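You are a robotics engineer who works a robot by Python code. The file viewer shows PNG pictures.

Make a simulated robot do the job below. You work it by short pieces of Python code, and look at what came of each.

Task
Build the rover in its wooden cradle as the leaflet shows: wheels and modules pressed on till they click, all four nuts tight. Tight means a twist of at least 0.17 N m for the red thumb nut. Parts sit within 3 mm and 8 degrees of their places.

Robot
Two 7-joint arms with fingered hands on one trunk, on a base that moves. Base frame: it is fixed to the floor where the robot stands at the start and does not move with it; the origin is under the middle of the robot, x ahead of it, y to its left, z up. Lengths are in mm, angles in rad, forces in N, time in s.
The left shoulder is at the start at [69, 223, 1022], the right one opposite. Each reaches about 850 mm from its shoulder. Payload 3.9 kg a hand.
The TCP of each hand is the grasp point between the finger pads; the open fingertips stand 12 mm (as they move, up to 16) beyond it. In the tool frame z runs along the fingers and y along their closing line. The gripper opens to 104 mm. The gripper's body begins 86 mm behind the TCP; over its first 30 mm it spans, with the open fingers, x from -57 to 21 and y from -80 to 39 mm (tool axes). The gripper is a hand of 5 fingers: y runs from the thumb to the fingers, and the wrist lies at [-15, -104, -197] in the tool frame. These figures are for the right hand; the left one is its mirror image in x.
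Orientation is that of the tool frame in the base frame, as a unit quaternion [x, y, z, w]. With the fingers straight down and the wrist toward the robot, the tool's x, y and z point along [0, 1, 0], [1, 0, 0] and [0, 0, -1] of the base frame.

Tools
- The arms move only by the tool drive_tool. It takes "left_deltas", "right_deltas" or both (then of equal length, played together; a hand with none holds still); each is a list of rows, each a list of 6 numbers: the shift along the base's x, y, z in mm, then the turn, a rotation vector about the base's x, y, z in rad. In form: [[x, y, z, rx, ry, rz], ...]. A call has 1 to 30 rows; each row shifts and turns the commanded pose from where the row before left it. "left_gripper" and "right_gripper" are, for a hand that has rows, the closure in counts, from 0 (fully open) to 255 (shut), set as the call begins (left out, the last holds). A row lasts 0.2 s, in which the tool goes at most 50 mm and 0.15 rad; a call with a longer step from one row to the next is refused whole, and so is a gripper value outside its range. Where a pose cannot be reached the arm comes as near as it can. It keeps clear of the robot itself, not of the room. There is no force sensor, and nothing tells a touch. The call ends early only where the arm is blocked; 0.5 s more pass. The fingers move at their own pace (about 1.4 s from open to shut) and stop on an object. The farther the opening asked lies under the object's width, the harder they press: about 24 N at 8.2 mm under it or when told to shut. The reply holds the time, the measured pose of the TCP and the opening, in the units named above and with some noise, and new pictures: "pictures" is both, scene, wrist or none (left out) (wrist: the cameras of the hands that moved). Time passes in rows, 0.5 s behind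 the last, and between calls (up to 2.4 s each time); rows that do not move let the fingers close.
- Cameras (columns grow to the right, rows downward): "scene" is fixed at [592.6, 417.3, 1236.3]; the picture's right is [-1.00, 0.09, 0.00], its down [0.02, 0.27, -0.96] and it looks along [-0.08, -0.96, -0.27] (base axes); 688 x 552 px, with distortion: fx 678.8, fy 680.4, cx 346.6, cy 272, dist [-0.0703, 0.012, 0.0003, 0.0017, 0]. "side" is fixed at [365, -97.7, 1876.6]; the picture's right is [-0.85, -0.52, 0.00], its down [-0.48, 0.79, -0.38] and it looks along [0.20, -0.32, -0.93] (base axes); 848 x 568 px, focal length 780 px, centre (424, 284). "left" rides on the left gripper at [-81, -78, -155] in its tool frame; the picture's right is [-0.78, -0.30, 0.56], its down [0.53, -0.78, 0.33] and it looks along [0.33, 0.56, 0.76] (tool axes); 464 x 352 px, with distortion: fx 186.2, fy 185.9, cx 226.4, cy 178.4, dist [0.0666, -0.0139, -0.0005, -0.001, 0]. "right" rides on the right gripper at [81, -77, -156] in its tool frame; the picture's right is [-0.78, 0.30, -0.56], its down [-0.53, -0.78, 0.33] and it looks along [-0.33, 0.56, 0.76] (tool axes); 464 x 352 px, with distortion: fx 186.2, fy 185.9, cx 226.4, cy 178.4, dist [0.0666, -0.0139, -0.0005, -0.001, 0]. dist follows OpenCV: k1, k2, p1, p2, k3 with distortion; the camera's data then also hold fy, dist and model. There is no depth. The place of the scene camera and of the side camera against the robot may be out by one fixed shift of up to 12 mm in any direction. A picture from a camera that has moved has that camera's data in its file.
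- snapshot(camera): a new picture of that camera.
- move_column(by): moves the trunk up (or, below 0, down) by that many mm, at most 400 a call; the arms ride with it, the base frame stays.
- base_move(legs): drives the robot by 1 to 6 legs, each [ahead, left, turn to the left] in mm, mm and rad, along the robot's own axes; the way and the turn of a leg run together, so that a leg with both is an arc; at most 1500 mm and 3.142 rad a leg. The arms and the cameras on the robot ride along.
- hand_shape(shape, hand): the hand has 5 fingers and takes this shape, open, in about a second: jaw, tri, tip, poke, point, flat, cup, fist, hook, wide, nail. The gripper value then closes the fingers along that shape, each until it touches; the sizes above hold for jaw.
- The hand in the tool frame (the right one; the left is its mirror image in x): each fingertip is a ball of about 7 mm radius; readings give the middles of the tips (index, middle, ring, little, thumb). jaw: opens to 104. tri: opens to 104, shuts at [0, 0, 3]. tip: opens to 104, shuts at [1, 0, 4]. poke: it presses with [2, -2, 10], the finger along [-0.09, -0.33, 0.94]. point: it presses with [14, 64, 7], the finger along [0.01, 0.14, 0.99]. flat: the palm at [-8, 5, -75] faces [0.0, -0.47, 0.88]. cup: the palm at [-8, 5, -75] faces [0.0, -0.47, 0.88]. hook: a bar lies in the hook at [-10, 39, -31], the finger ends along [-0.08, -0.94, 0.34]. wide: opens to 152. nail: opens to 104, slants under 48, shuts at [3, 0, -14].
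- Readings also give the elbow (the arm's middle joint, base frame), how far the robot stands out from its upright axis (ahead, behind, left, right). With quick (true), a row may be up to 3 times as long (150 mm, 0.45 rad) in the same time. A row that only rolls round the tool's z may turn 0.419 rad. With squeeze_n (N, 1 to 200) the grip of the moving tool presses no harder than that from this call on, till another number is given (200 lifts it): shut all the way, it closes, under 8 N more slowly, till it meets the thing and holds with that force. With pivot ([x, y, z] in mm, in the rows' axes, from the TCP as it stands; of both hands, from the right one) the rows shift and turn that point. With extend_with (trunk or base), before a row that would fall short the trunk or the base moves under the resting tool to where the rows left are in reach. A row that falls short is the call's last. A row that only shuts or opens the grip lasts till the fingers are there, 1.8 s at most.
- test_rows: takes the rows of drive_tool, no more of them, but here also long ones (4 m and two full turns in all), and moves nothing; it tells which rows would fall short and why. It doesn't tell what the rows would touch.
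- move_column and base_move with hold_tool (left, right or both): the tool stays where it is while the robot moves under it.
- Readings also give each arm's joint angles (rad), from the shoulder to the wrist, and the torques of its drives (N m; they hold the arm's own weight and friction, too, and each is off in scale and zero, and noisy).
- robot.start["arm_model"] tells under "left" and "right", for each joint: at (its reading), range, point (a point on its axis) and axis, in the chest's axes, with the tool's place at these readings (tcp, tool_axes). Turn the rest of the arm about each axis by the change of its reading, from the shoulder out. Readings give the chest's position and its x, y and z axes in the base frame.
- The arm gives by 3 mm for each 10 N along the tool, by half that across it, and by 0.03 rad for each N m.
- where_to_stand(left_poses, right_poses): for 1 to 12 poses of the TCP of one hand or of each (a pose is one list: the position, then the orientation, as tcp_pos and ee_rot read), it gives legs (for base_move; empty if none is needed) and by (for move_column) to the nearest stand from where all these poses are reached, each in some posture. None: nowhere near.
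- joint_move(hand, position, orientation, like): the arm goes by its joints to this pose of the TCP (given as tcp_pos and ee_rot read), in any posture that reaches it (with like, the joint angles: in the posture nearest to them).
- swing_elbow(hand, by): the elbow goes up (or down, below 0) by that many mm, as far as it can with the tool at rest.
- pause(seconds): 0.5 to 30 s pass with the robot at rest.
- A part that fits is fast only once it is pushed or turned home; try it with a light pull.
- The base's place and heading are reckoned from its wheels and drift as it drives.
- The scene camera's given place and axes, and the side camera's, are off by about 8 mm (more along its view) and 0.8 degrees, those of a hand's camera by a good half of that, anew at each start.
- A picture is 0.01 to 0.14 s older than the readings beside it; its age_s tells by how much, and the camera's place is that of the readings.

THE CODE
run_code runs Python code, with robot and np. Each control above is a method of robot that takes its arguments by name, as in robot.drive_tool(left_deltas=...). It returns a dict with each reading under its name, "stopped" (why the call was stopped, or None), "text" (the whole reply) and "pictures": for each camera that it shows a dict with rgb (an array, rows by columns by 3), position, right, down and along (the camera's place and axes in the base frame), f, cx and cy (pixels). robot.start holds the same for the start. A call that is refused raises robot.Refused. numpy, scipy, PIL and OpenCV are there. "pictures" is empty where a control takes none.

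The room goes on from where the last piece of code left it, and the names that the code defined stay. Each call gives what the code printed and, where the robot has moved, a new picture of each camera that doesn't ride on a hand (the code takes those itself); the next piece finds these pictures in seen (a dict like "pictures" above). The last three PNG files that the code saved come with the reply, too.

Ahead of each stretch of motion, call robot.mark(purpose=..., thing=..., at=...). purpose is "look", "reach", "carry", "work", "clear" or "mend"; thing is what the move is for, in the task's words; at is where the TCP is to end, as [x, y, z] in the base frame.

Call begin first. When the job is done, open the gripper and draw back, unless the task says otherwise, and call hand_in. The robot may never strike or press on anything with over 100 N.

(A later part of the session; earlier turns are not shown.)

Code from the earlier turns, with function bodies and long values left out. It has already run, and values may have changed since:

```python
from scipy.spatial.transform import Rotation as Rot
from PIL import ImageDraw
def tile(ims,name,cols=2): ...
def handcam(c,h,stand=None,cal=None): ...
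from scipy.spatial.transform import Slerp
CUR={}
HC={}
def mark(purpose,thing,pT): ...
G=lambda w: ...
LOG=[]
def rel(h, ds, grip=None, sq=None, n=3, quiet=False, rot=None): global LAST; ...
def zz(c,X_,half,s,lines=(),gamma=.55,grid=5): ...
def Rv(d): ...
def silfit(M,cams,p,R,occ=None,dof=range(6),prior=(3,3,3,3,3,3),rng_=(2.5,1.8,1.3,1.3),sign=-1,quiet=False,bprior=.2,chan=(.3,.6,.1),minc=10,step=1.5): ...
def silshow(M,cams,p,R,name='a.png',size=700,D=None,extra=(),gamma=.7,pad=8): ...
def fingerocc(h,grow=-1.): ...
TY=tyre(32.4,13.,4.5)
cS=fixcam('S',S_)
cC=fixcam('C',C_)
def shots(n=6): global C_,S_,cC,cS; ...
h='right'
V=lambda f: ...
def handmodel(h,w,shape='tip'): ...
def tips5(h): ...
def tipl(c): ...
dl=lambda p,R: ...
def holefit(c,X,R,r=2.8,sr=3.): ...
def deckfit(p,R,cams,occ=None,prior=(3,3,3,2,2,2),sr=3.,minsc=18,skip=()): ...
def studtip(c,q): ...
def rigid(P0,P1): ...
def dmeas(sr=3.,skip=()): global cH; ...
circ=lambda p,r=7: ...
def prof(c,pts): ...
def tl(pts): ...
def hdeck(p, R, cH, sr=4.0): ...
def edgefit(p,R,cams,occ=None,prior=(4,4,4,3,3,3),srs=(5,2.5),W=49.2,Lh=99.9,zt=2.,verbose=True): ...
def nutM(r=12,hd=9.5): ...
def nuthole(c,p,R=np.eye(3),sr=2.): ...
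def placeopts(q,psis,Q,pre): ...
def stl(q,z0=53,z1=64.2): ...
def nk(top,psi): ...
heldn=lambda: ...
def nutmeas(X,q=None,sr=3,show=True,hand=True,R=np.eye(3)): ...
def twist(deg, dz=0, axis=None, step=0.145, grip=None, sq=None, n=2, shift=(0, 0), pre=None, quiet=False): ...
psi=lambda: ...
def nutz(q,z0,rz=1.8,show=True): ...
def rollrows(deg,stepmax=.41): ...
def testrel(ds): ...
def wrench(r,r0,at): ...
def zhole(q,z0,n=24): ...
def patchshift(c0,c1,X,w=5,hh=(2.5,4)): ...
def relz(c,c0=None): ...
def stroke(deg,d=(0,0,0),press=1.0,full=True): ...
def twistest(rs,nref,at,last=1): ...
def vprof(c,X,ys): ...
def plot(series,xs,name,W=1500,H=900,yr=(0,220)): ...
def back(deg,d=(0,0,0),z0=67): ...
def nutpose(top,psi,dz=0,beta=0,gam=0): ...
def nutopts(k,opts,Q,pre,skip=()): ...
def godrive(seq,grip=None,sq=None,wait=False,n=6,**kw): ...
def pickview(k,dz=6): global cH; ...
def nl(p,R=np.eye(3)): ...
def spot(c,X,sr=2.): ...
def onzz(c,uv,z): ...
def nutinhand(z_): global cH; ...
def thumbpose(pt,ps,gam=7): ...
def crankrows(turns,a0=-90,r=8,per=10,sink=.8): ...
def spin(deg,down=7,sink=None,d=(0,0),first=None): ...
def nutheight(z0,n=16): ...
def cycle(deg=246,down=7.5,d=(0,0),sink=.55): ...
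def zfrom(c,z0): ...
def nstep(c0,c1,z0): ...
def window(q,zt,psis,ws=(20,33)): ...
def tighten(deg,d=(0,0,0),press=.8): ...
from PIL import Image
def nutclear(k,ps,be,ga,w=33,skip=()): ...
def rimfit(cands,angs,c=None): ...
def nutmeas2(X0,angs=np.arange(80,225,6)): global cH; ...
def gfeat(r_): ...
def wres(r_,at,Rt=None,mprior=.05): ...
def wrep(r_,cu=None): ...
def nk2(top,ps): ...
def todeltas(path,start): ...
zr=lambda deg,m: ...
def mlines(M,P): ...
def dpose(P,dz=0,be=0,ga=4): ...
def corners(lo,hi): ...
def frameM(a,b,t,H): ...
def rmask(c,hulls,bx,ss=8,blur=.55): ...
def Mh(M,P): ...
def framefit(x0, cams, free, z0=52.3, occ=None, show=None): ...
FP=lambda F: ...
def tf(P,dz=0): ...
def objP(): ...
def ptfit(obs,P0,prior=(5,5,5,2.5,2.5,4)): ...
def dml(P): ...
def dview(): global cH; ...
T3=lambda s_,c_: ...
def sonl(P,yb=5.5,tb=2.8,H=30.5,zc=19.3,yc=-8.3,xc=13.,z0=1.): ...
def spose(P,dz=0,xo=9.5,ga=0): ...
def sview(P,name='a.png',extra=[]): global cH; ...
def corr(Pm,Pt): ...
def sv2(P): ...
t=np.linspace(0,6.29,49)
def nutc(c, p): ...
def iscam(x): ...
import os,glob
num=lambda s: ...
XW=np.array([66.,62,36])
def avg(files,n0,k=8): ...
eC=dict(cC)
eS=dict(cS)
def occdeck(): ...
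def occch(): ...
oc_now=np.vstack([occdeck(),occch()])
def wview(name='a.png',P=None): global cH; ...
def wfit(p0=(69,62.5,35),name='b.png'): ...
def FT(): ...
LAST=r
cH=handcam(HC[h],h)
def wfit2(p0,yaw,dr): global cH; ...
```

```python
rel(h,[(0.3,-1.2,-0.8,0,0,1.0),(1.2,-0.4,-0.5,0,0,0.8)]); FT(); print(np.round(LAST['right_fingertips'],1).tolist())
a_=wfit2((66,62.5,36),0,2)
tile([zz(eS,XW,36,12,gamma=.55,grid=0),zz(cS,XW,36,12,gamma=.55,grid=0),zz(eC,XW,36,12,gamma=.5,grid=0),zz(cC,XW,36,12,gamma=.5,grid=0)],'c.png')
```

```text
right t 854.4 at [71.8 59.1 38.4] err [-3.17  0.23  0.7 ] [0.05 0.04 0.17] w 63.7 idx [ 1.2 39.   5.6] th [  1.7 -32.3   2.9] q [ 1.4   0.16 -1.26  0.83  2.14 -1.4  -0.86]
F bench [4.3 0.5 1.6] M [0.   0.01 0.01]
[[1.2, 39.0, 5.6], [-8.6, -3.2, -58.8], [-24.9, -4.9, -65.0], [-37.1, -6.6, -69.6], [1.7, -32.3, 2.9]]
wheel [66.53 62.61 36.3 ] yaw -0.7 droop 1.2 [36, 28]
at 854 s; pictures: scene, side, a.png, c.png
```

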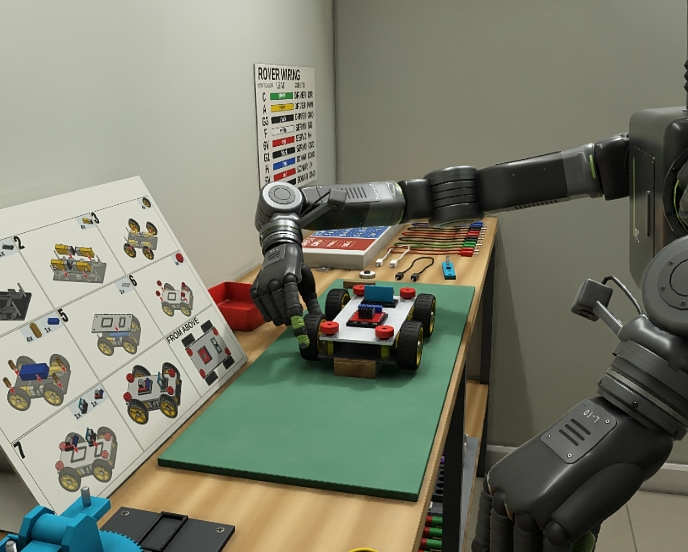

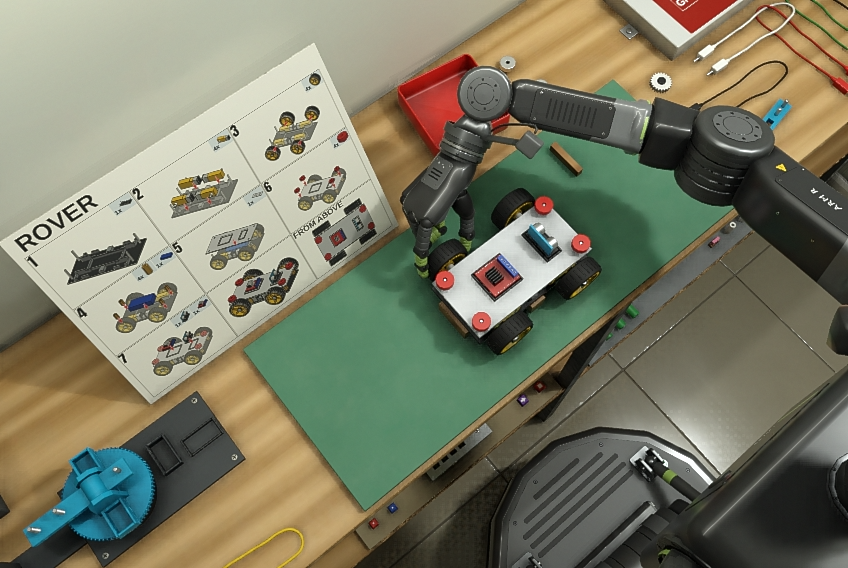

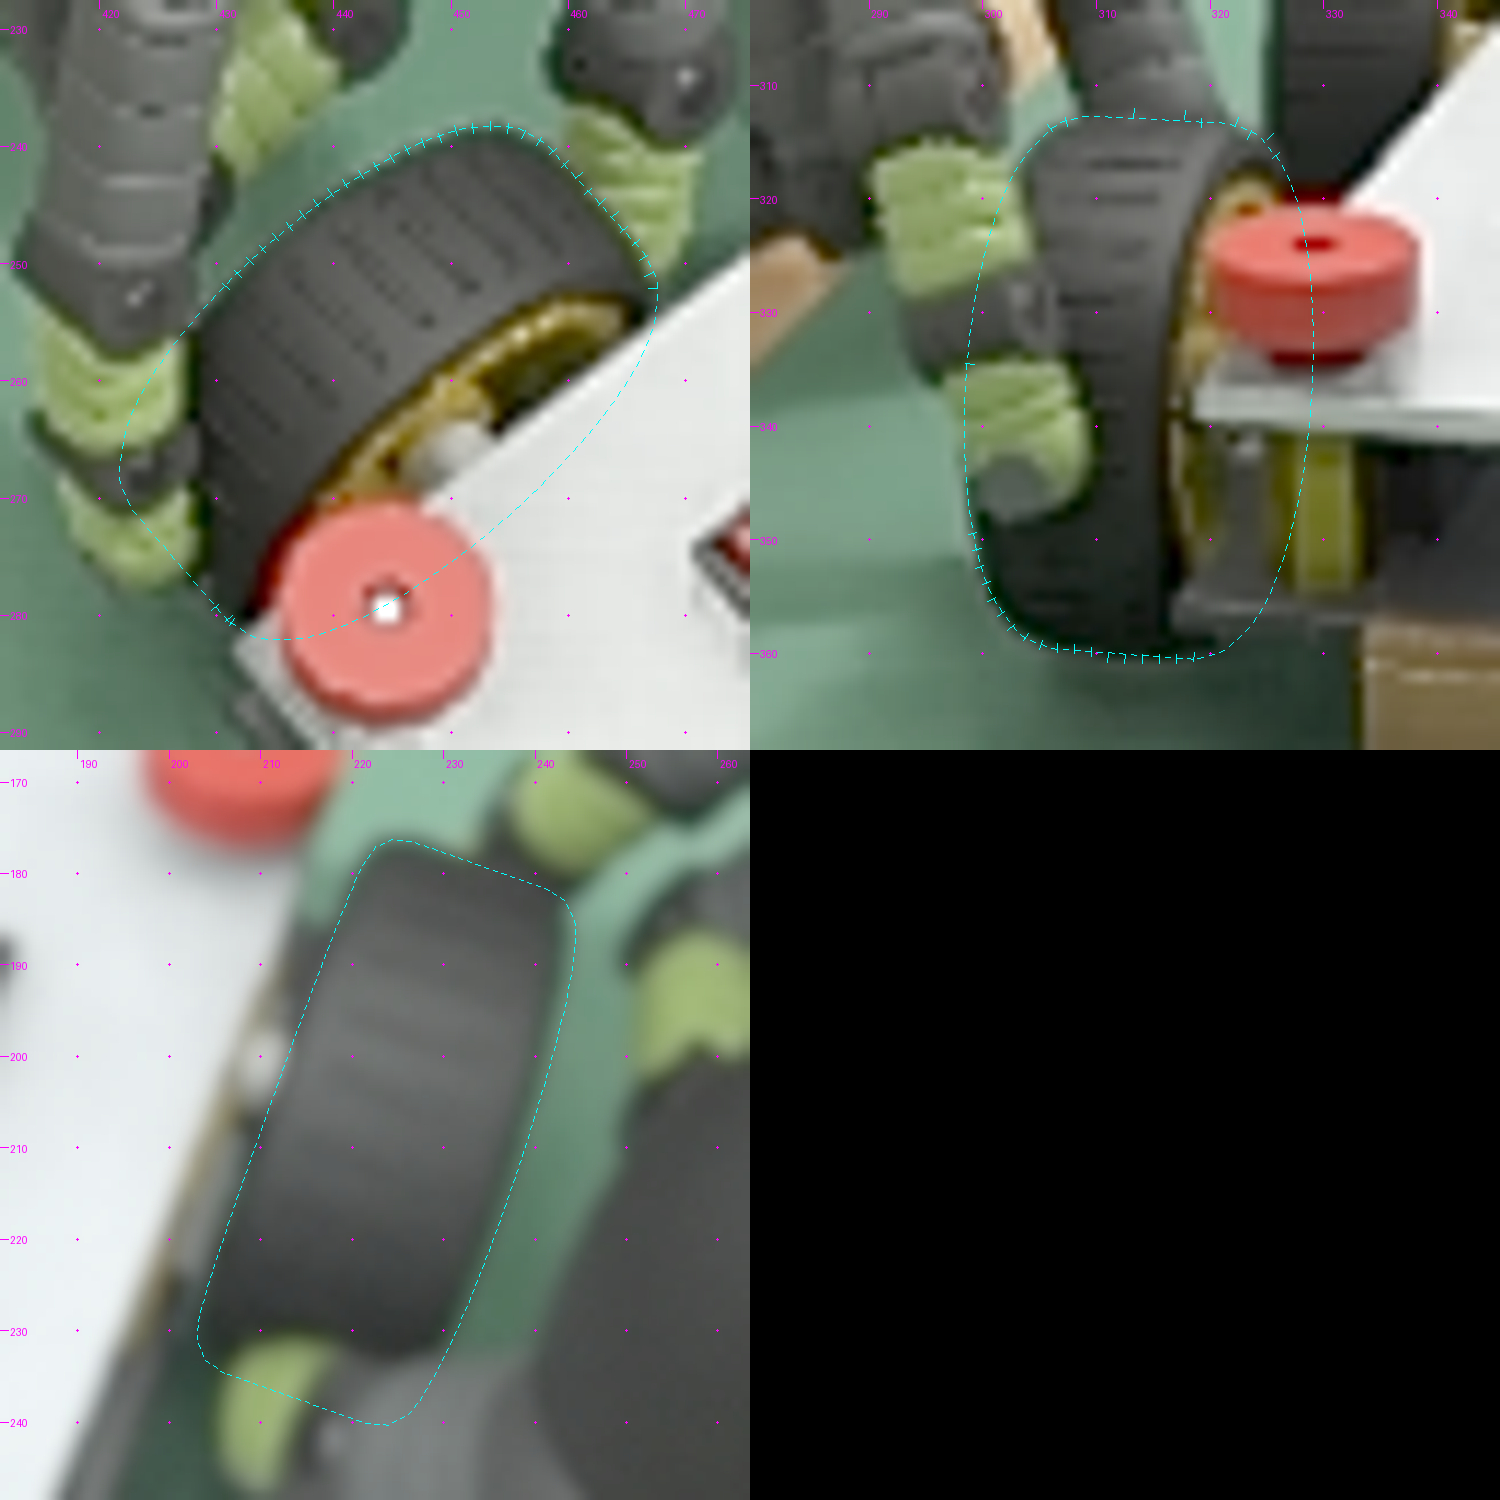

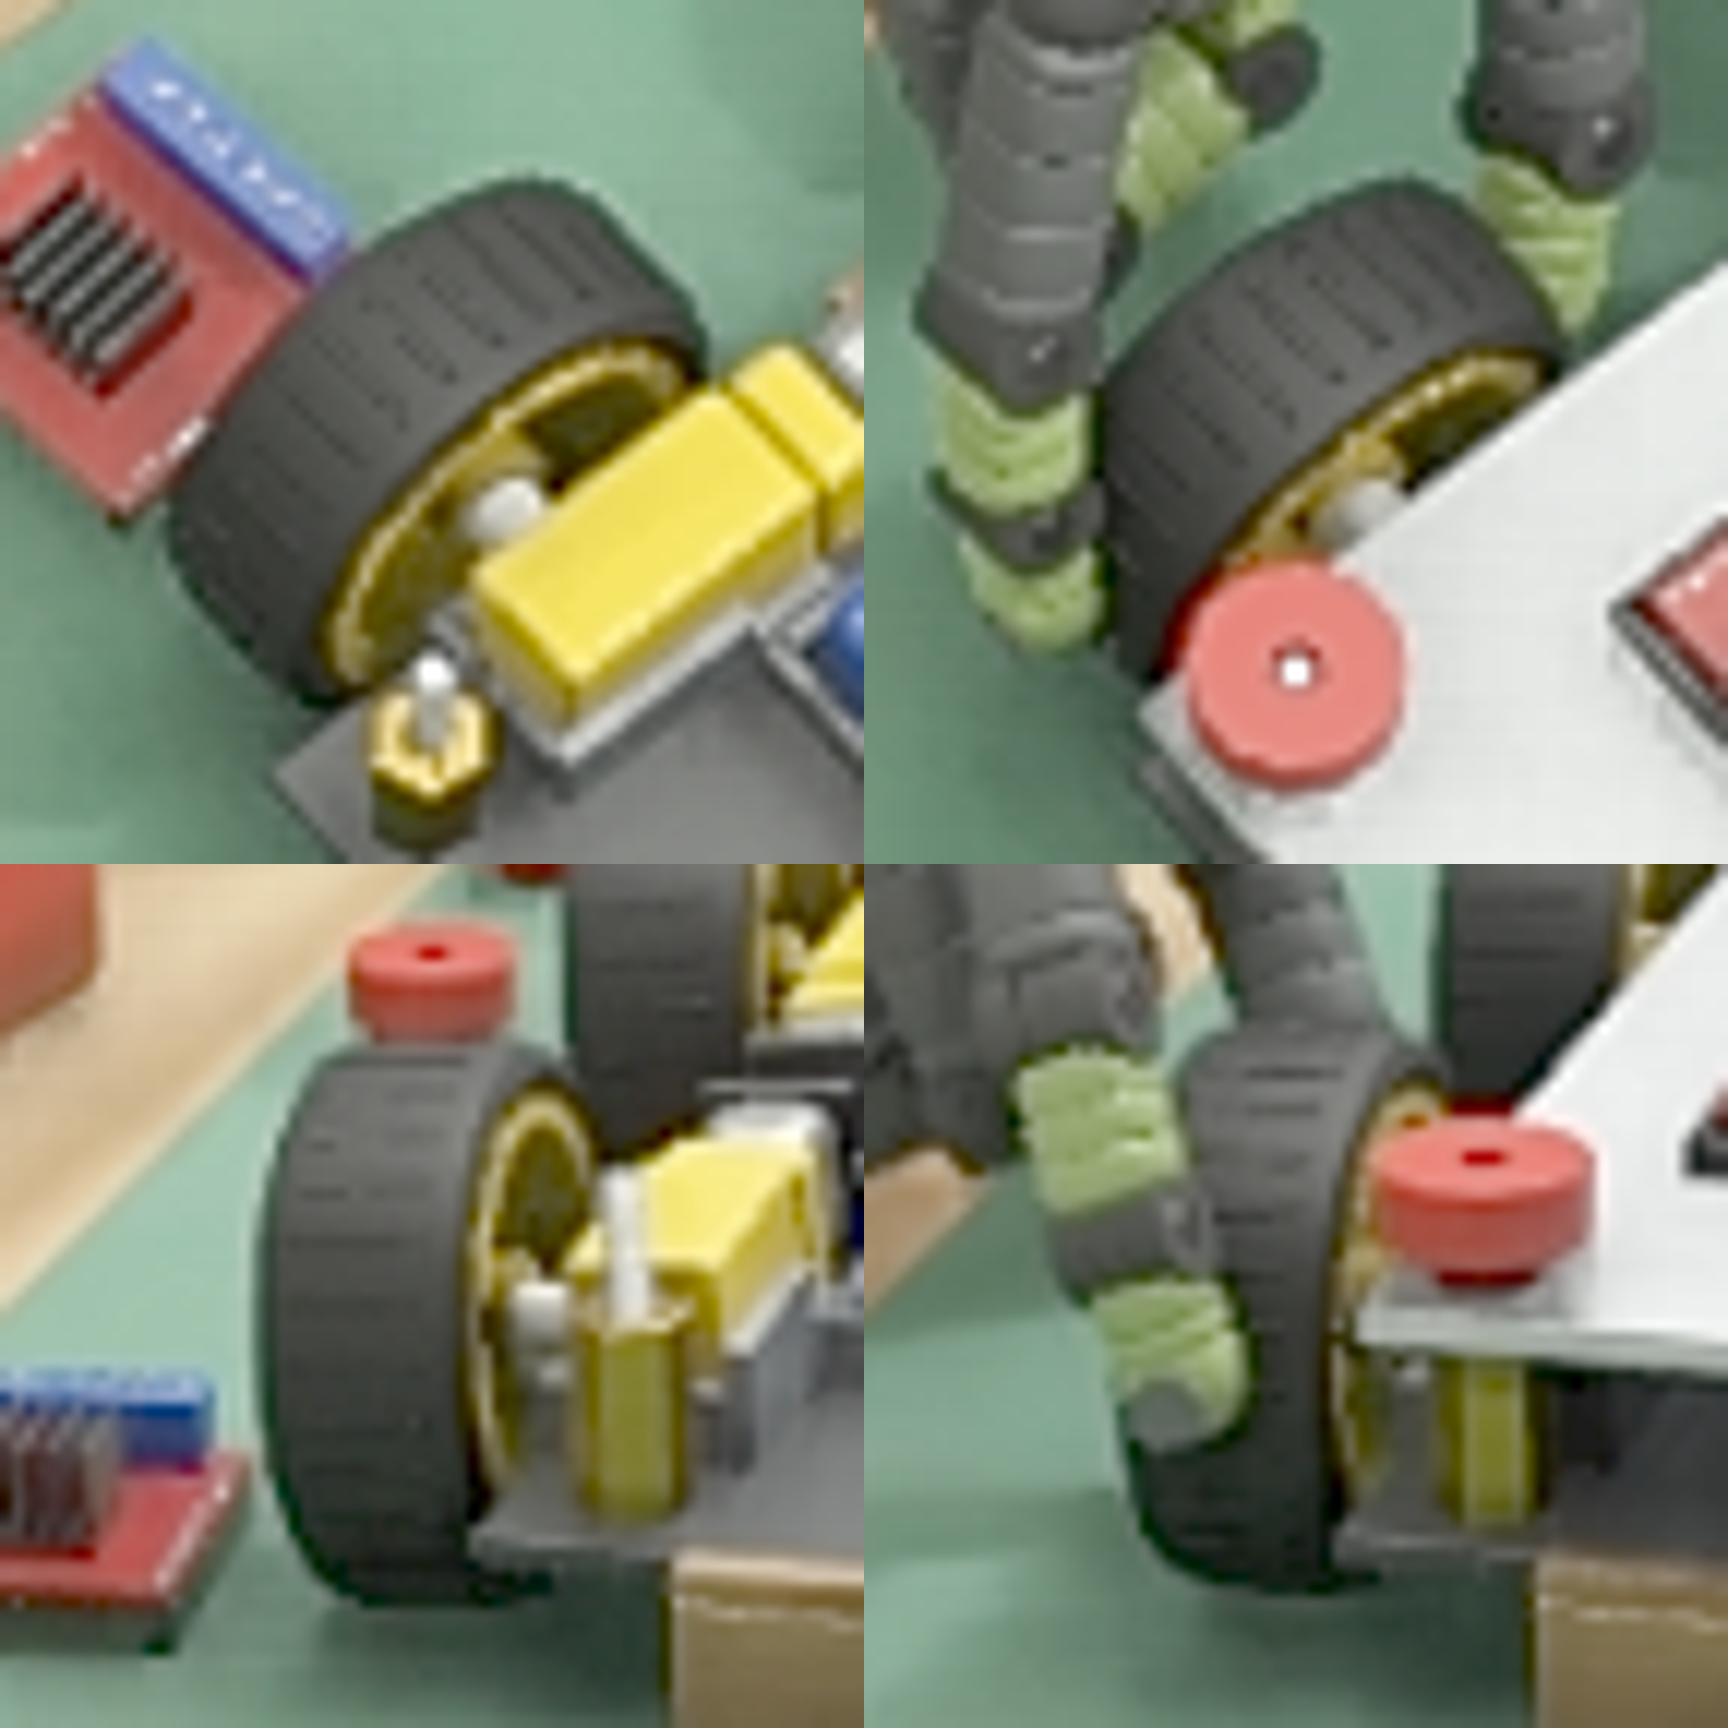

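```python
mark('clear','wheel',CUR[h][0]+[14,-3,70])
rel(h,[(-2.2,0,-0.3),(-1.3,0,0),(0,0,0),(0,0,0)],grip=G(88),sq=200); FT(); print(np.round(LAST['right_fingertips'],1).tolist())
wview('b.png'); a_=wfit2((66,62.5,36),0,2)
```

```text
right t 855.6 at [73.  59.7 37.7] err [1.52 0.75 0.28] [-0.02  0.03 -0.14] w 94.3 idx [ 0.7 55.7  3.8] th [  0.2 -52.5   2.3] q [ 1.4   0.16 -1.26  0.84  2.14 -1.39 -0.85]
F bench [-0.2 -0.  -0.2] M [0.01 0.01 0.02]
[[0.7, 55.7, 3.8], [-8.9, -3.7, -48.5], [-24.6, -7.1, -57.9], [-35.6, -8.3, -63.8], [0.2, -52.5, 2.3]]
wheel [66.4  62.8  34.87] yaw 0.3 droop 3.6 [53, 35]
at 856 s; pictures: scene, side, b.png, a.png
```

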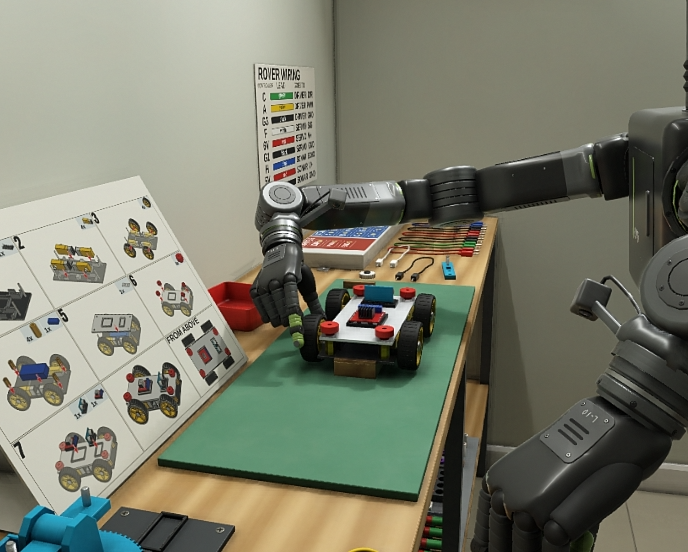

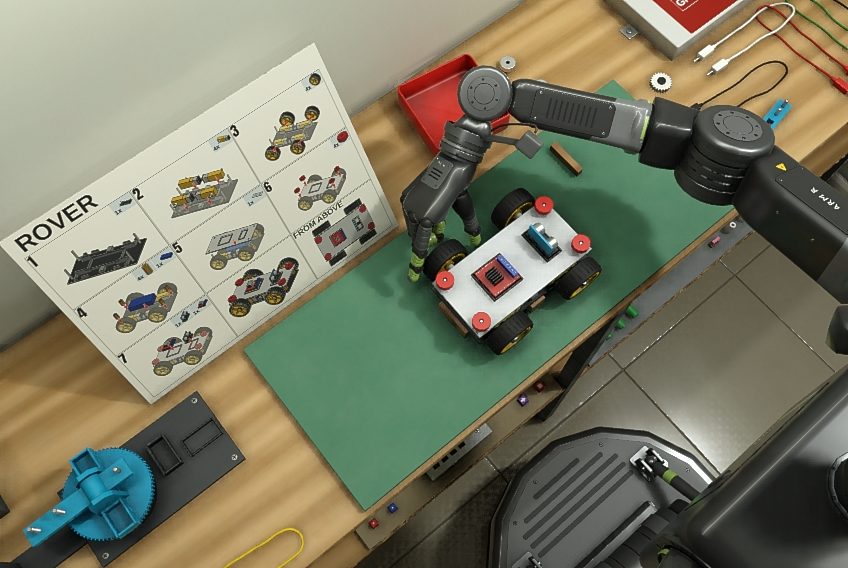

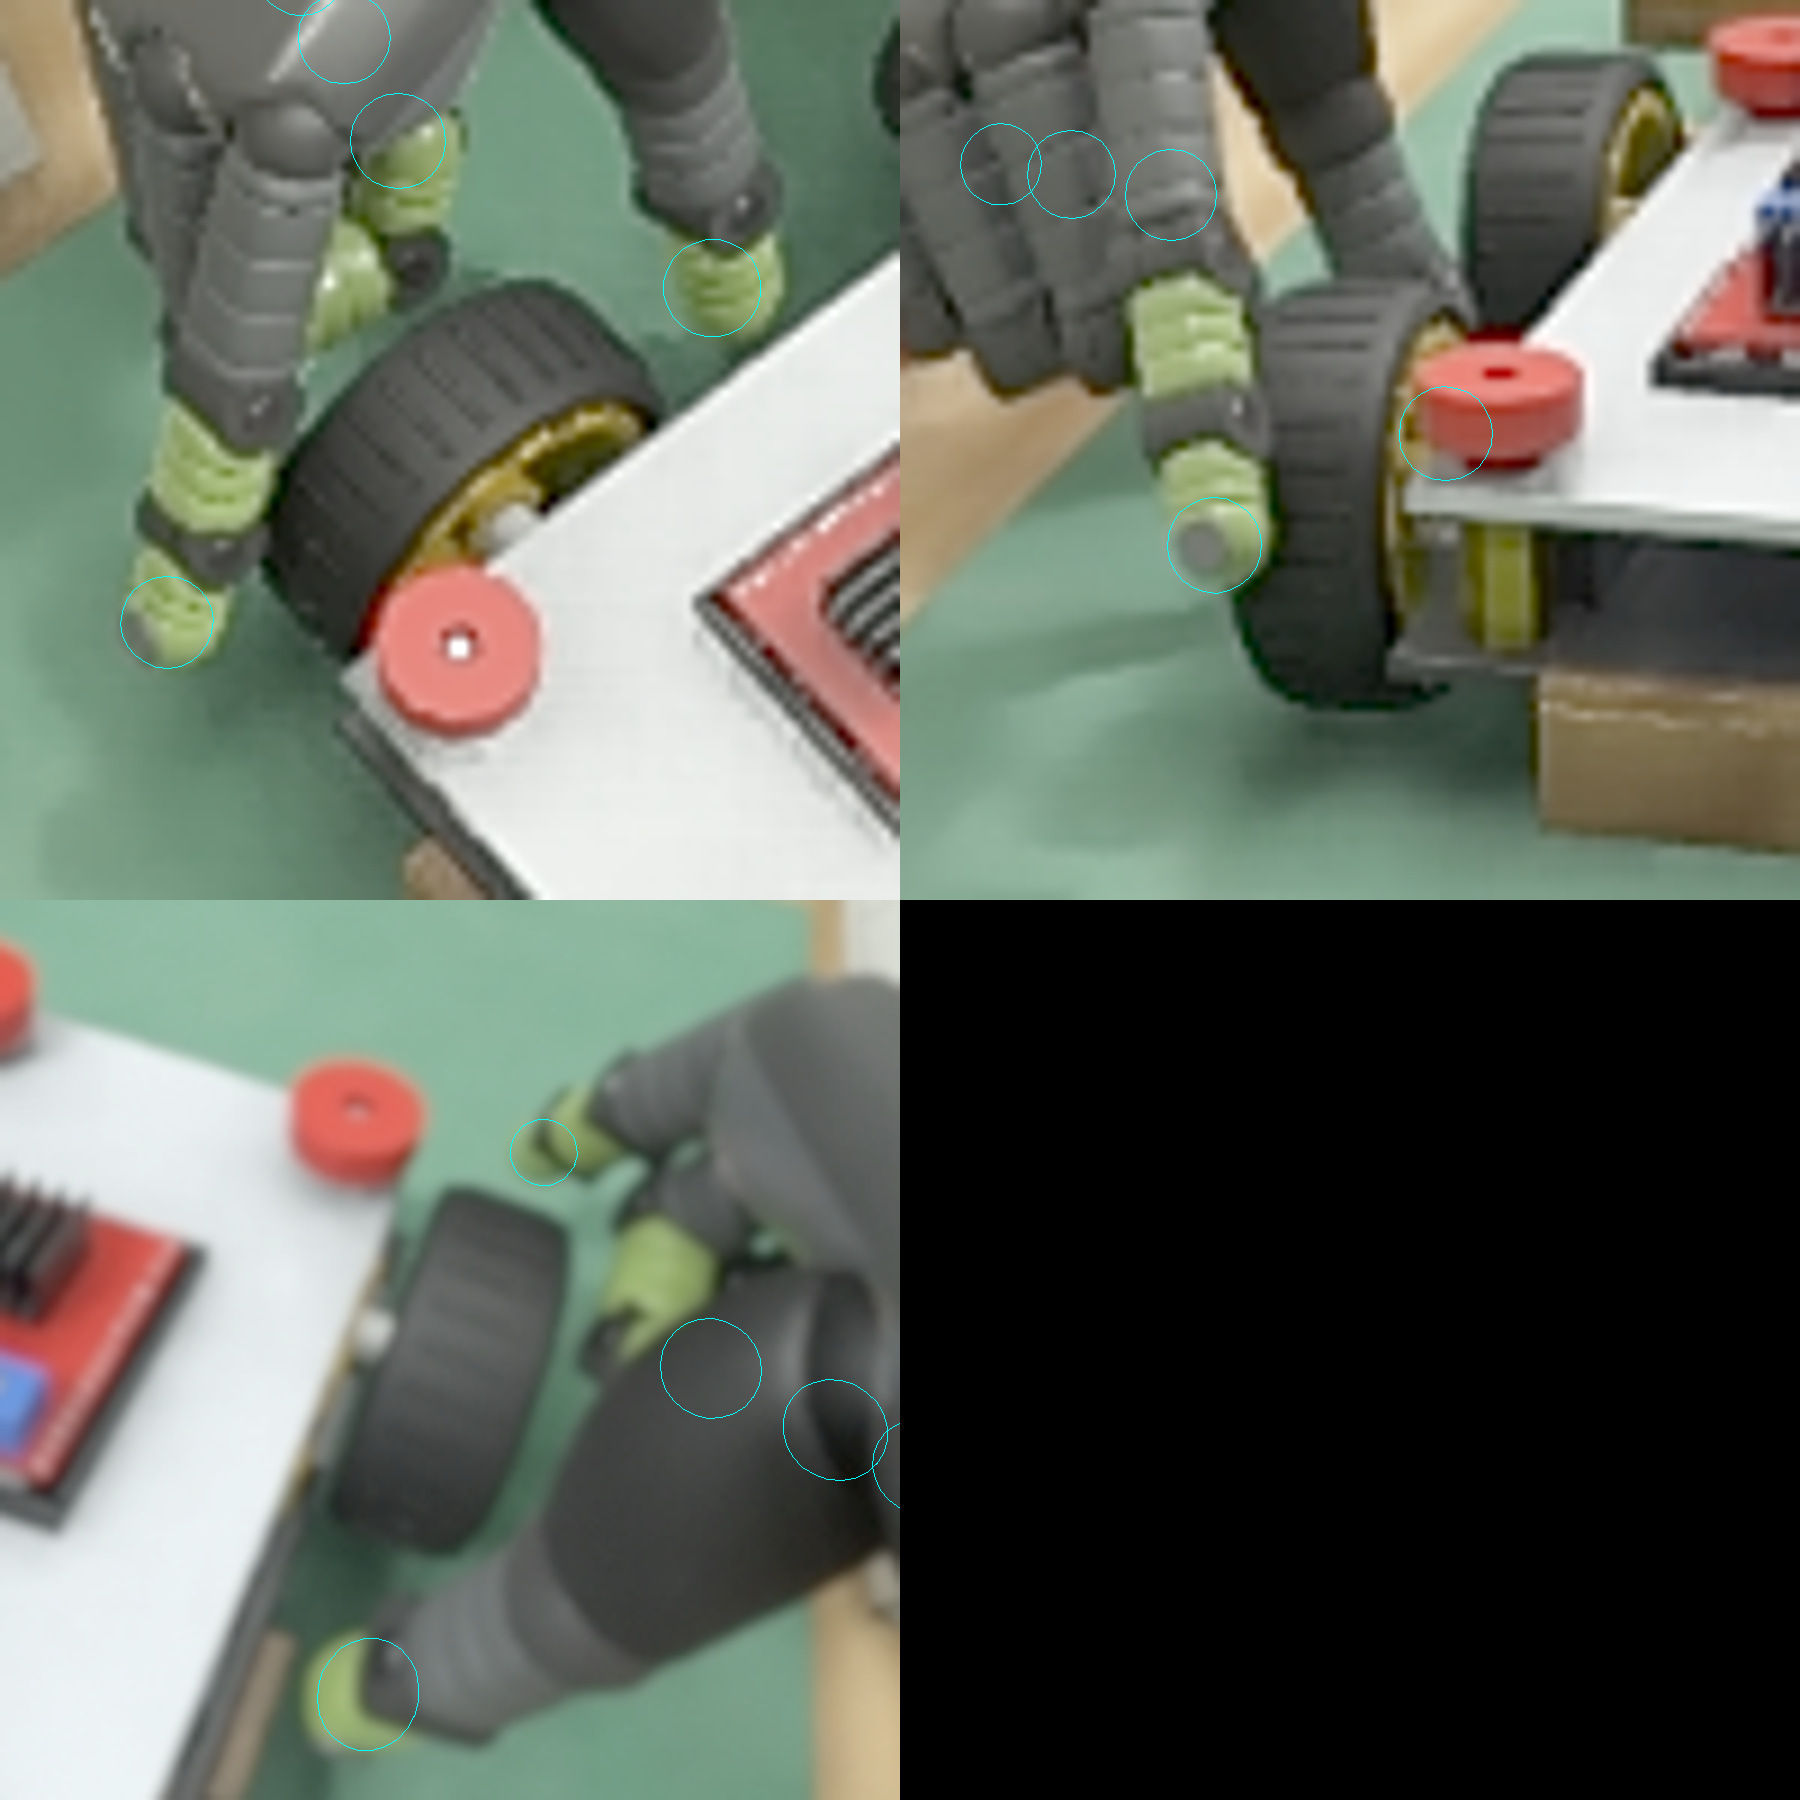

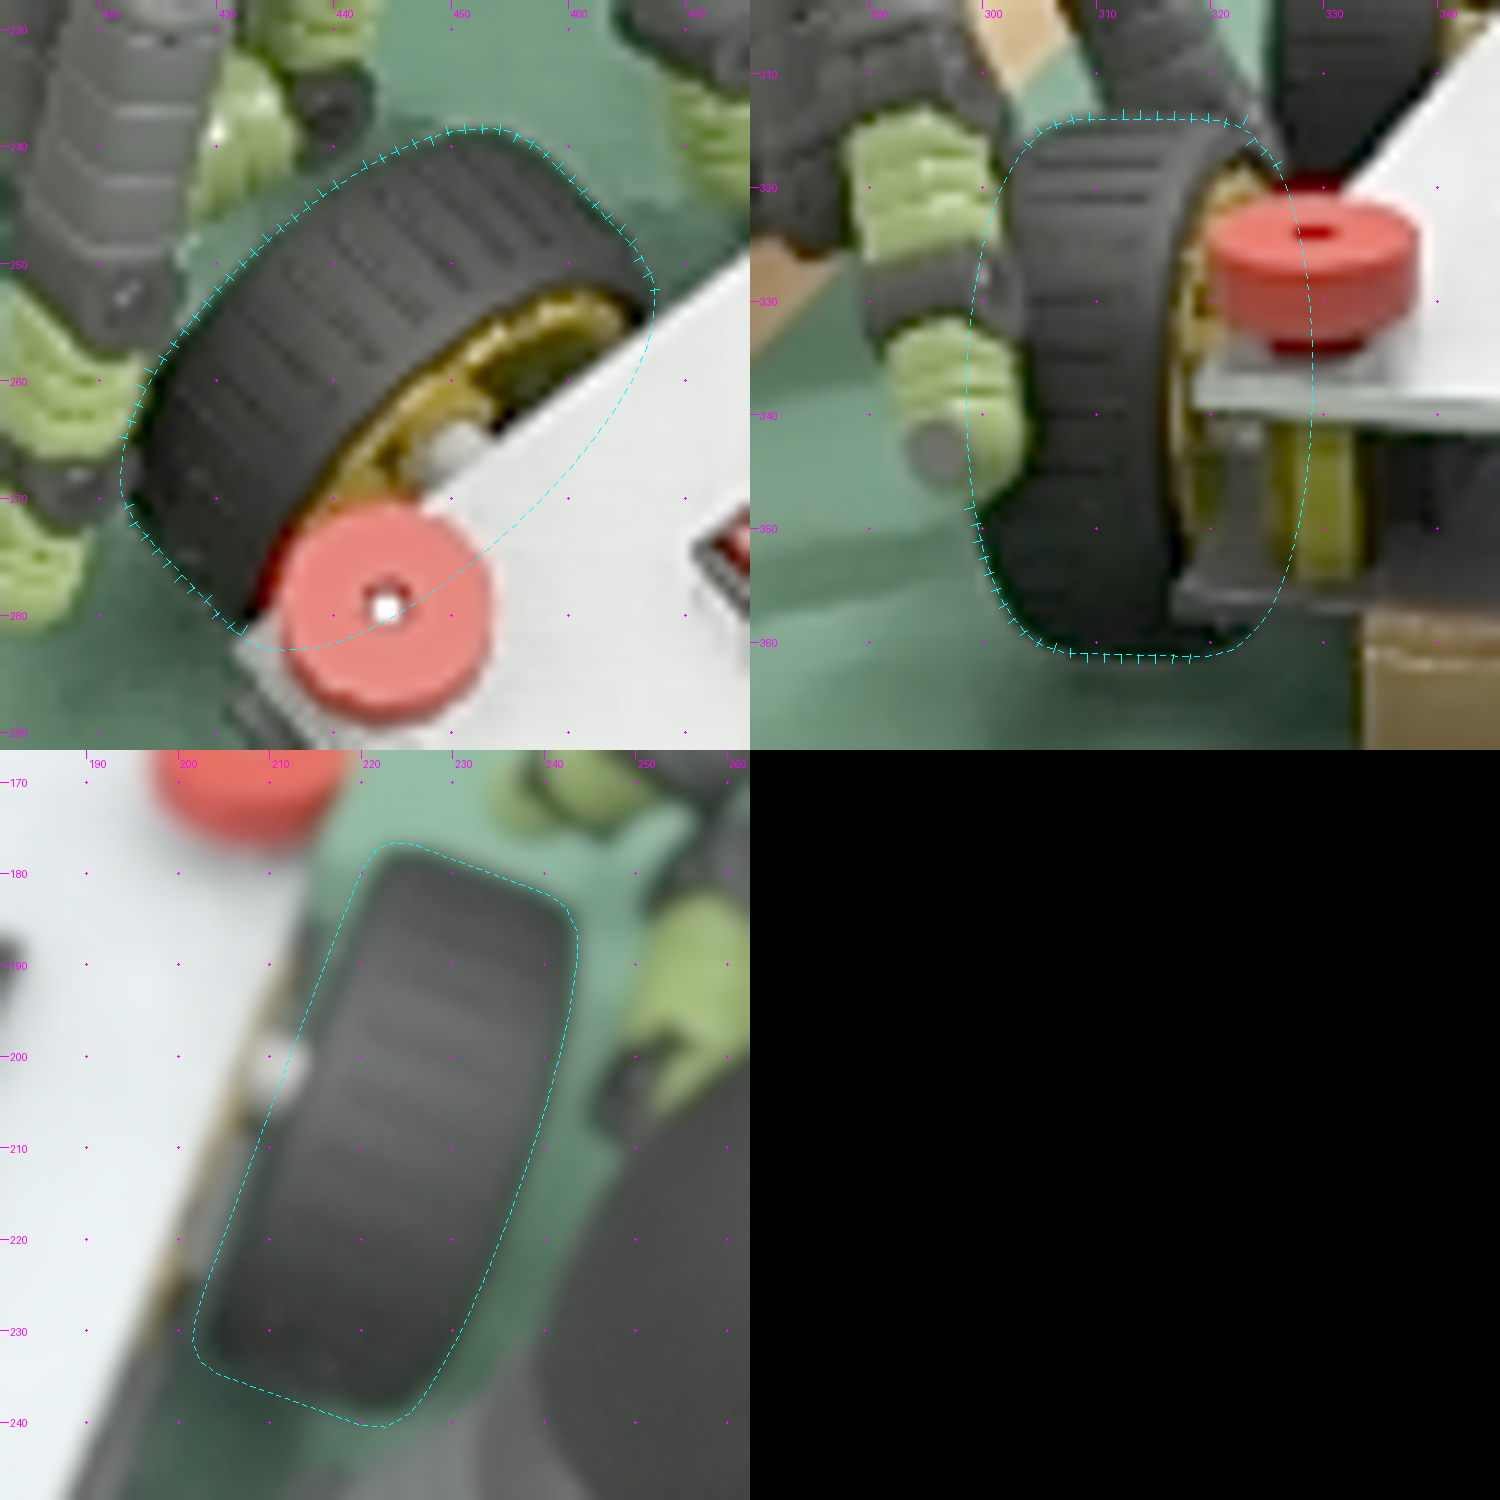

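```python
WH={'fl':(66.5,62),'fr':(66.3,-62),'nl':(-66.7,61.7),'nr':(-66.7,-62.2)}
def tyre_sdf(P,c):
    d=P-np.array([c[0],c[1],35.3]); r=np.hypot(d[:,1],d[:,2]); q=np.c_[r-(32.3-3.5),np.abs(d[:,0])-(13.1-3.5)]
    return np.linalg.norm(np.maximum(q,0),axis=1)+np.minimum(q.max(1),0)-3.5
prev=None; out=[]
for i,(hh,cm,cu,r) in enumerate(LOG[:298]):
    if hh!='right' or r['time_s']<300: prev=None; continue
    ft=np.array(r['right_fingertips']); w=max(ft[0][1]-ft[4][1]-14,0)
    if prev is not None:
        near=np.linalg.norm(cu[0]-prev[0][0])<25
        sl=Slerp([0,1],Rot.from_matrix([prev[0][1],cu[1]])); best={}
        for s in (np.linspace(0,1,12) if near else [1.]):
            S,tag=handmodel(h,w,r['right_shape'] if r['right_shape'] in('tip','tri','nail','jaw') else 'tip'); Pw=prev[0][0]*(1-s)+cu[0]*s+S[:,:3]@sl(s).as_matrix().T
            for k,c in WH.items():
                d=tyre_sdf(Pw,c)-S[:,3]; j=d.argmin()
                if k not in best or d[j]<best[k][0]: best[k]=(d[j],tag[j],s)
        k=min(best,key=lambda k:best[k][0])
        if best[k][0]<1.5:
            x,_,_=wres(r,cu[0]); print(i,r['time_s'],r['right_shape'],k,'%.1f'%best[k][0],best[k][1],'s%.1f'%best[k][2],'w%.0f'%w,cu[0].round(0),'psi %.0f'%np.degrees(np.arctan2(cu[1][1,1],cu[1][0,1])),'F',x[:3].round(1),'Mz %.2f'%x[5])
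    prev=(cu,w)
```

```text
136 419.9 tri fr 0.5 tip s0.5 w37 [ 38. -88.  79.] psi 165 F [-0.1 -0.2  0.1] Mz 0.06
140 429.4 tri fr -0.9 tip s1.0 w15 [ 38. -88.  70.] psi 89 F [ 0.1 -0.5  2.2] Mz -0.05
141 431.9 tri fr -1.6 tip s0.0 w34 [ 38. -87.  70.] psi 168 F [-0.  -0.3 -0. ] Mz -0.03
142 434.7 tri fr -0.4 tip s1.0 w16 [ 38. -89.  70.] psi 89 F [ 0.5 -1.3  3.2] Mz 0.03
143 437.1 tri fr -1.0 tip s0.0 w35 [ 38. -86.  70.] psi 168 F [ 0.1 -0.3  0. ] Mz 0.00
144 437.9 tri fr 1.3 tip s1.0 w19 [ 37. -88.  66.] psi 168 F [ 0.6 -0.3  0. ] Mz -0.05
145 439.8 tri fr 1.2 tip s1.0 w13 [ 36. -89.  66.] psi 89 F [ 2.8  0.7 -0.8] Mz -0.02
146 440.6 tri fr 1.1 tip s0.0 w14 [ 35. -88.  68.] psi 89 F [ 2.4 -0.8  4.8] Mz 0.00
147 443.4 tri fr 1.3 tip s0.0 w35 [ 37. -87.  68.] psi 168 F [ 0.1 -0.2  0.1] Mz -0.01
149 449.1 tri fr 1.1 tip s0.0 w34 [ 37. -89.  66.] psi 168 F [ 0.  -0.3  0.3] Mz -0.02
150 451.8 tri fr -0.4 tip s1.0 w17 [ 37. -89.  68.] psi 89 F [-1.2 -0.1  1.7] Mz 0.05
151 454.6 tri fr -0.7 tip s0.0 w34 [ 38. -88.  69.] psi 168 F [-0.   0.2 -0.4] Mz -0.04
153 458.1 tri fr 0.4 tip s1.0 w16 [ 37. -88.  69.] psi 89 F [-1.9  1.4 -0.4] Mz -0.12
154 461.0 tri fr -0.1 tip s0.0 w36 [ 36. -87.  70.] psi 168 F [-0.   0.  -0.8] Mz -0.05
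156 464.1 tri fr 0.9 tip s1.0 w14 [ 36. -87.  68.] psi 89 F [-1.2 -1.4 -0.5] Mz 0.10
157 466.8 tri fr 0.5 tip s0.0 w34 [ 37. -87.  67.] psi 168 F [-0.  -0.1 -0.5] Mz -0.04
158 468.4 tri fr 0.8 tip s1.0 w16 [ 37. -87.  65.] psi 168 F [0.  0.7 0.2] Mz 0.05
159 470.3 tri fr 0.4 tip s1.0 w16 [ 36. -88.  66.] psi 89 F [-0.7 -0.4  0.8] Mz 0.06
160 473.2 tri fr 0.3 tip s0.0 w34 [ 37. -88.  68.] psi 168 F [-0.1 -0.2 -0.1] Mz 0.05
162 476.6 tri fr -0.1 tip s1.0 w15 [ 37. -88.  68.] psi 89 F [-1.9  0.8 -1.2] Mz -0.03
163 479.7 tri fr -0.5 tip s0.0 w34 [ 36. -87.  65.] psi 168 F [-0.2  0.3  0. ] Mz 0.03
164 481.3 tri fr 1.4 tip s0.0 w15 [ 37. -88.  68.] psi 168 F [1.2 1.1 0.5] Mz 0.09
165 483.7 tri fr 0.6 tip s1.0 w14 [ 36. -87.  67.] psi 89 F [ 1.5 -1.7 -1.2] Mz 0.06
166 487.2 tri fr 0.4 tip s0.0 w35 [ 37. -87.  66.] psi 168 F [0.2 0.2 0.6] Mz -0.04
167 488.9 tri fr 1.2 tip s1.0 w15 [ 37. -87.  66.] psi 168 F [-1.5 -0.2  0.3] Mz 0.02
168 490.9 tri fr 0.8 tip s1.0 w13 [ 36. -88.  66.] psi 89 F [ 0.1 -0.  -1.4] Mz -0.07
169 493.5 tri fr 0.6 tip s0.0 w34 [ 38. -87.  69.] psi 168 F [-0.1 -0.5 -0. ] Mz -0.02
171 497.0 tri fr -0.5 tip s1.0 w17 [ 37. -88.  67.] psi 89 F [-1.8 -0.7 -1. ] Mz 0.06
172 499.8 tri fr -0.9 tip s0.0 w35 [ 37. -89.  67.] psi 168 F [-0.4 -0.3 -0.6] Mz -0.03
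176 507.4 tri fr 1.1 tip s1.0 w16 [ 38. -88.  66.] psi 168 F [-0.1  0.4  0. ] Mz 0.04
177 509.2 tri fr -0.4 tip s1.0 w14 [ 37. -88.  66.] psi 89 F [-0.9  1.7  0. ] Mz -0.06
178 512.0 tri fr -0.6 tip s0.0 w34 [ 39. -88.  67.] psi 168 F [-0.4 -0.1  0.4] Mz -0.03
179 513.5 tri fr 0.7 tip s1.0 w19 [ 38. -87.  66.] psi 168 F [-0.1 -0.4  0.2] Mz 0.03
180 515.5 tri fr -0.5 tip s1.0 w17 [ 37. -87.  66.] psi 89 F [-0.3  1.4  1.1] Mz 0.06
181 518.2 tri fr -0.6 tip s0.0 w35 [ 38. -87.  66.] psi 168 F [-0.2 -0.1 -0.4] Mz -0.03
182 519.8 tri fr 0.8 tip s0.0 w16 [ 38. -89.  67.] psi 168 F [0.9 0.9 0.2] Mz 0.04
183 521.6 tri fr -0.2 tip s1.0 w15 [ 37. -87.  66.] psi 89 F [ 0.9  0.9 -0.4] Mz -0.02
184 524.5 tri fr -0.4 tip s0.0 w34 [ 38. -88.  67.] psi 168 F [-0.1 -0.4 -0.2] Mz -0.01
185 526.0 tri fr 0.8 tip s1.0 w14 [ 37. -86.  66.] psi 168 F [-1.7  0.3  0.3] Mz -0.02
186 528.0 tri fr 1.0 tip s0.0 w13 [ 36. -87.  66.] psi 89 F [-0.8  2.  -1.5] Mz -0.05
187 530.7 tri fr 0.8 tip s0.0 w36 [ 36. -87.  66.] psi 168 F [-0.4 -0.3 -0.7] Mz -0.02
188 532.3 tri fr 0.8 tip s1.0 w16 [ 37. -87.  65.] psi 168 F [-0.1  0.5  0.3] Mz 0.05
189 534.1 tri fr 0.3 tip s1.0 w16 [ 36. -87.  65.] psi 89 F [ 0.6 -0.6  0.6] Mz -0.06
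190 536.9 tri fr 0.2 tip s0.0 w33 [ 36. -88.  66.] psi 168 F [-0.3 -0.2 -0.4] Mz -0.01
191 538.2 tri fr 0.8 tip s1.0 w17 [ 37. -87.  65.] psi 168 F [-0.1  0.3 -0.2] Mz 0.05
192 540.2 tri fr 1.5 tip s0.0 w13 [ 33. -86.  65.] psi 89 F [ 2.8 -1.3  1.4] Mz -0.14
215 622.3 tri nr 0.3 tip s1.0 w13 [-38. -87.  64.] psi 16 F [ 1.9 -1.7  0.1] Mz -0.15
216 625.6 tri nr 0.5 tip s0.0 w32 [-37. -88.  66.] psi 86 F [-0.7  0.7 -1.9] Mz -0.04
238 698.5 tri nl 1.0 tip s0.0 w12 [-39.  88.  66.] psi 77 F [ 0.6 -3.   0.7] Mz -0.06
239 701.6 tri nl 1.4 tip s0.0 w35 [-38.  88.  68.] psi 141 F [ 0.   0.1 -0.2] Mz -0.06
242 708.2 tri nl 1.0 tip s0.0 w34 [-39.  89.  66.] psi 141 F [-0.1 -0.1  0.8] Mz 0.10
244 712.0 tri nl 1.0 tip s1.0 w10 [-42.  88.  66.] psi 74 F [ 4.1 -1.1 -0.5] Mz -0.28
263 777.9 tri fl 0.7 tip s1.0 w33 [38. 91. 69.] psi 110 F [-0.2 -0.1  0.5] Mz 0.02
266 784.6 tri fl -0.3 tip s1.0 w34 [38. 89. 67.] psi 109 F [-0.2 -0.2  0.6] Mz 0.08
268 787.7 tri fl 0.9 tip s1.0 w14 [38. 89. 67.] psi 39 F [-0.9 -0.6 -0.4] Mz -0.02
269 790.9 tri fl -0.7 tip s1.0 w34 [39. 90. 67.] psi 109 F [-0.  -0.3  0. ] Mz -0.03
271 794.1 tri fl 1.2 tip s1.0 w12 [37. 90. 66.] psi 39 F [ 3.5 -0.8  0.3] Mz -0.21
272 797.4 tri fl -0.5 tip s1.0 w34 [39. 91. 67.] psi 107 F [ 0.   0.1 -0.2] Mz -0.04
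274 800.9 tri fl 0.1 tip s1.0 w11 [41. 89. 67.] psi 41 F [-4.2  0.3  1.1] Mz -0.18
at 856 s; pictures: none, as the robot has not moved
```

```python
sc=sorted(glob.glob('pics/*_scene.png'),key=num); sd=sorted(glob.glob('pics/*_side.png'),key=num)
nsc=np.array([num(f) for f in sc]); nsd=np.array([num(f) for f in sd])
def pair(n0,k=3):
    j=np.searchsorted(nsd,n0); js=[x for x in range(j,min(j+k,len(sd))) if nsd[x]-nsd[j]<k+1]
    i=np.argmin(np.abs(nsc-(nsd[j]+6))); is_=[x for x in range(i,min(i+k,len(sc))) if nsc[x]-nsc[i]<k+1]
    a=dict(cS); a['rgb']=np.mean([np.array(Image.open(sd[x]).convert('RGB')) for x in js],0).round().astype(np.uint8)
    b=dict(cC); b['rgb']=np.mean([np.array(Image.open(sc[x]).convert('RGB')) for x in is_],0).round().astype(np.uint8)
    return a,b,nsd[j],nsc[i]
ns=[3330,3386,3560,4330,4500,4640,4800,4960,5110,5300,5520,5720,6000,6300,6830,nsd[-6]]
PP=[pair(n) for n in ns]
for nm,(cu_,cv_),name in (('fr',WH['fr'],'a.png'),('nl',WH['nl'],'b.png'),('nr',WH['nr'],'c.png')):
    Xw=np.array([cu_,cv_,35.5]); Lw=[np.c_[np.full(49,cu_+s*10),cv_+32.3*np.cos(t),35.5+32.3*np.sin(t)] for s in (-1,1)]; ims=[]
    for a,b,n1,n2 in PP:
        im=zz(b,Xw,27,8.5,lines=Lw,gamma=.5,grid=0); ImageDraw.Draw(im).text((4,4),'%s #%d'%(nm,n2),fill=(255,0,255)); ims.append(im)
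    tile(ims,name,cols=4)
```

```text
at 856 s; pictures: a.png, b.png, c.png
```

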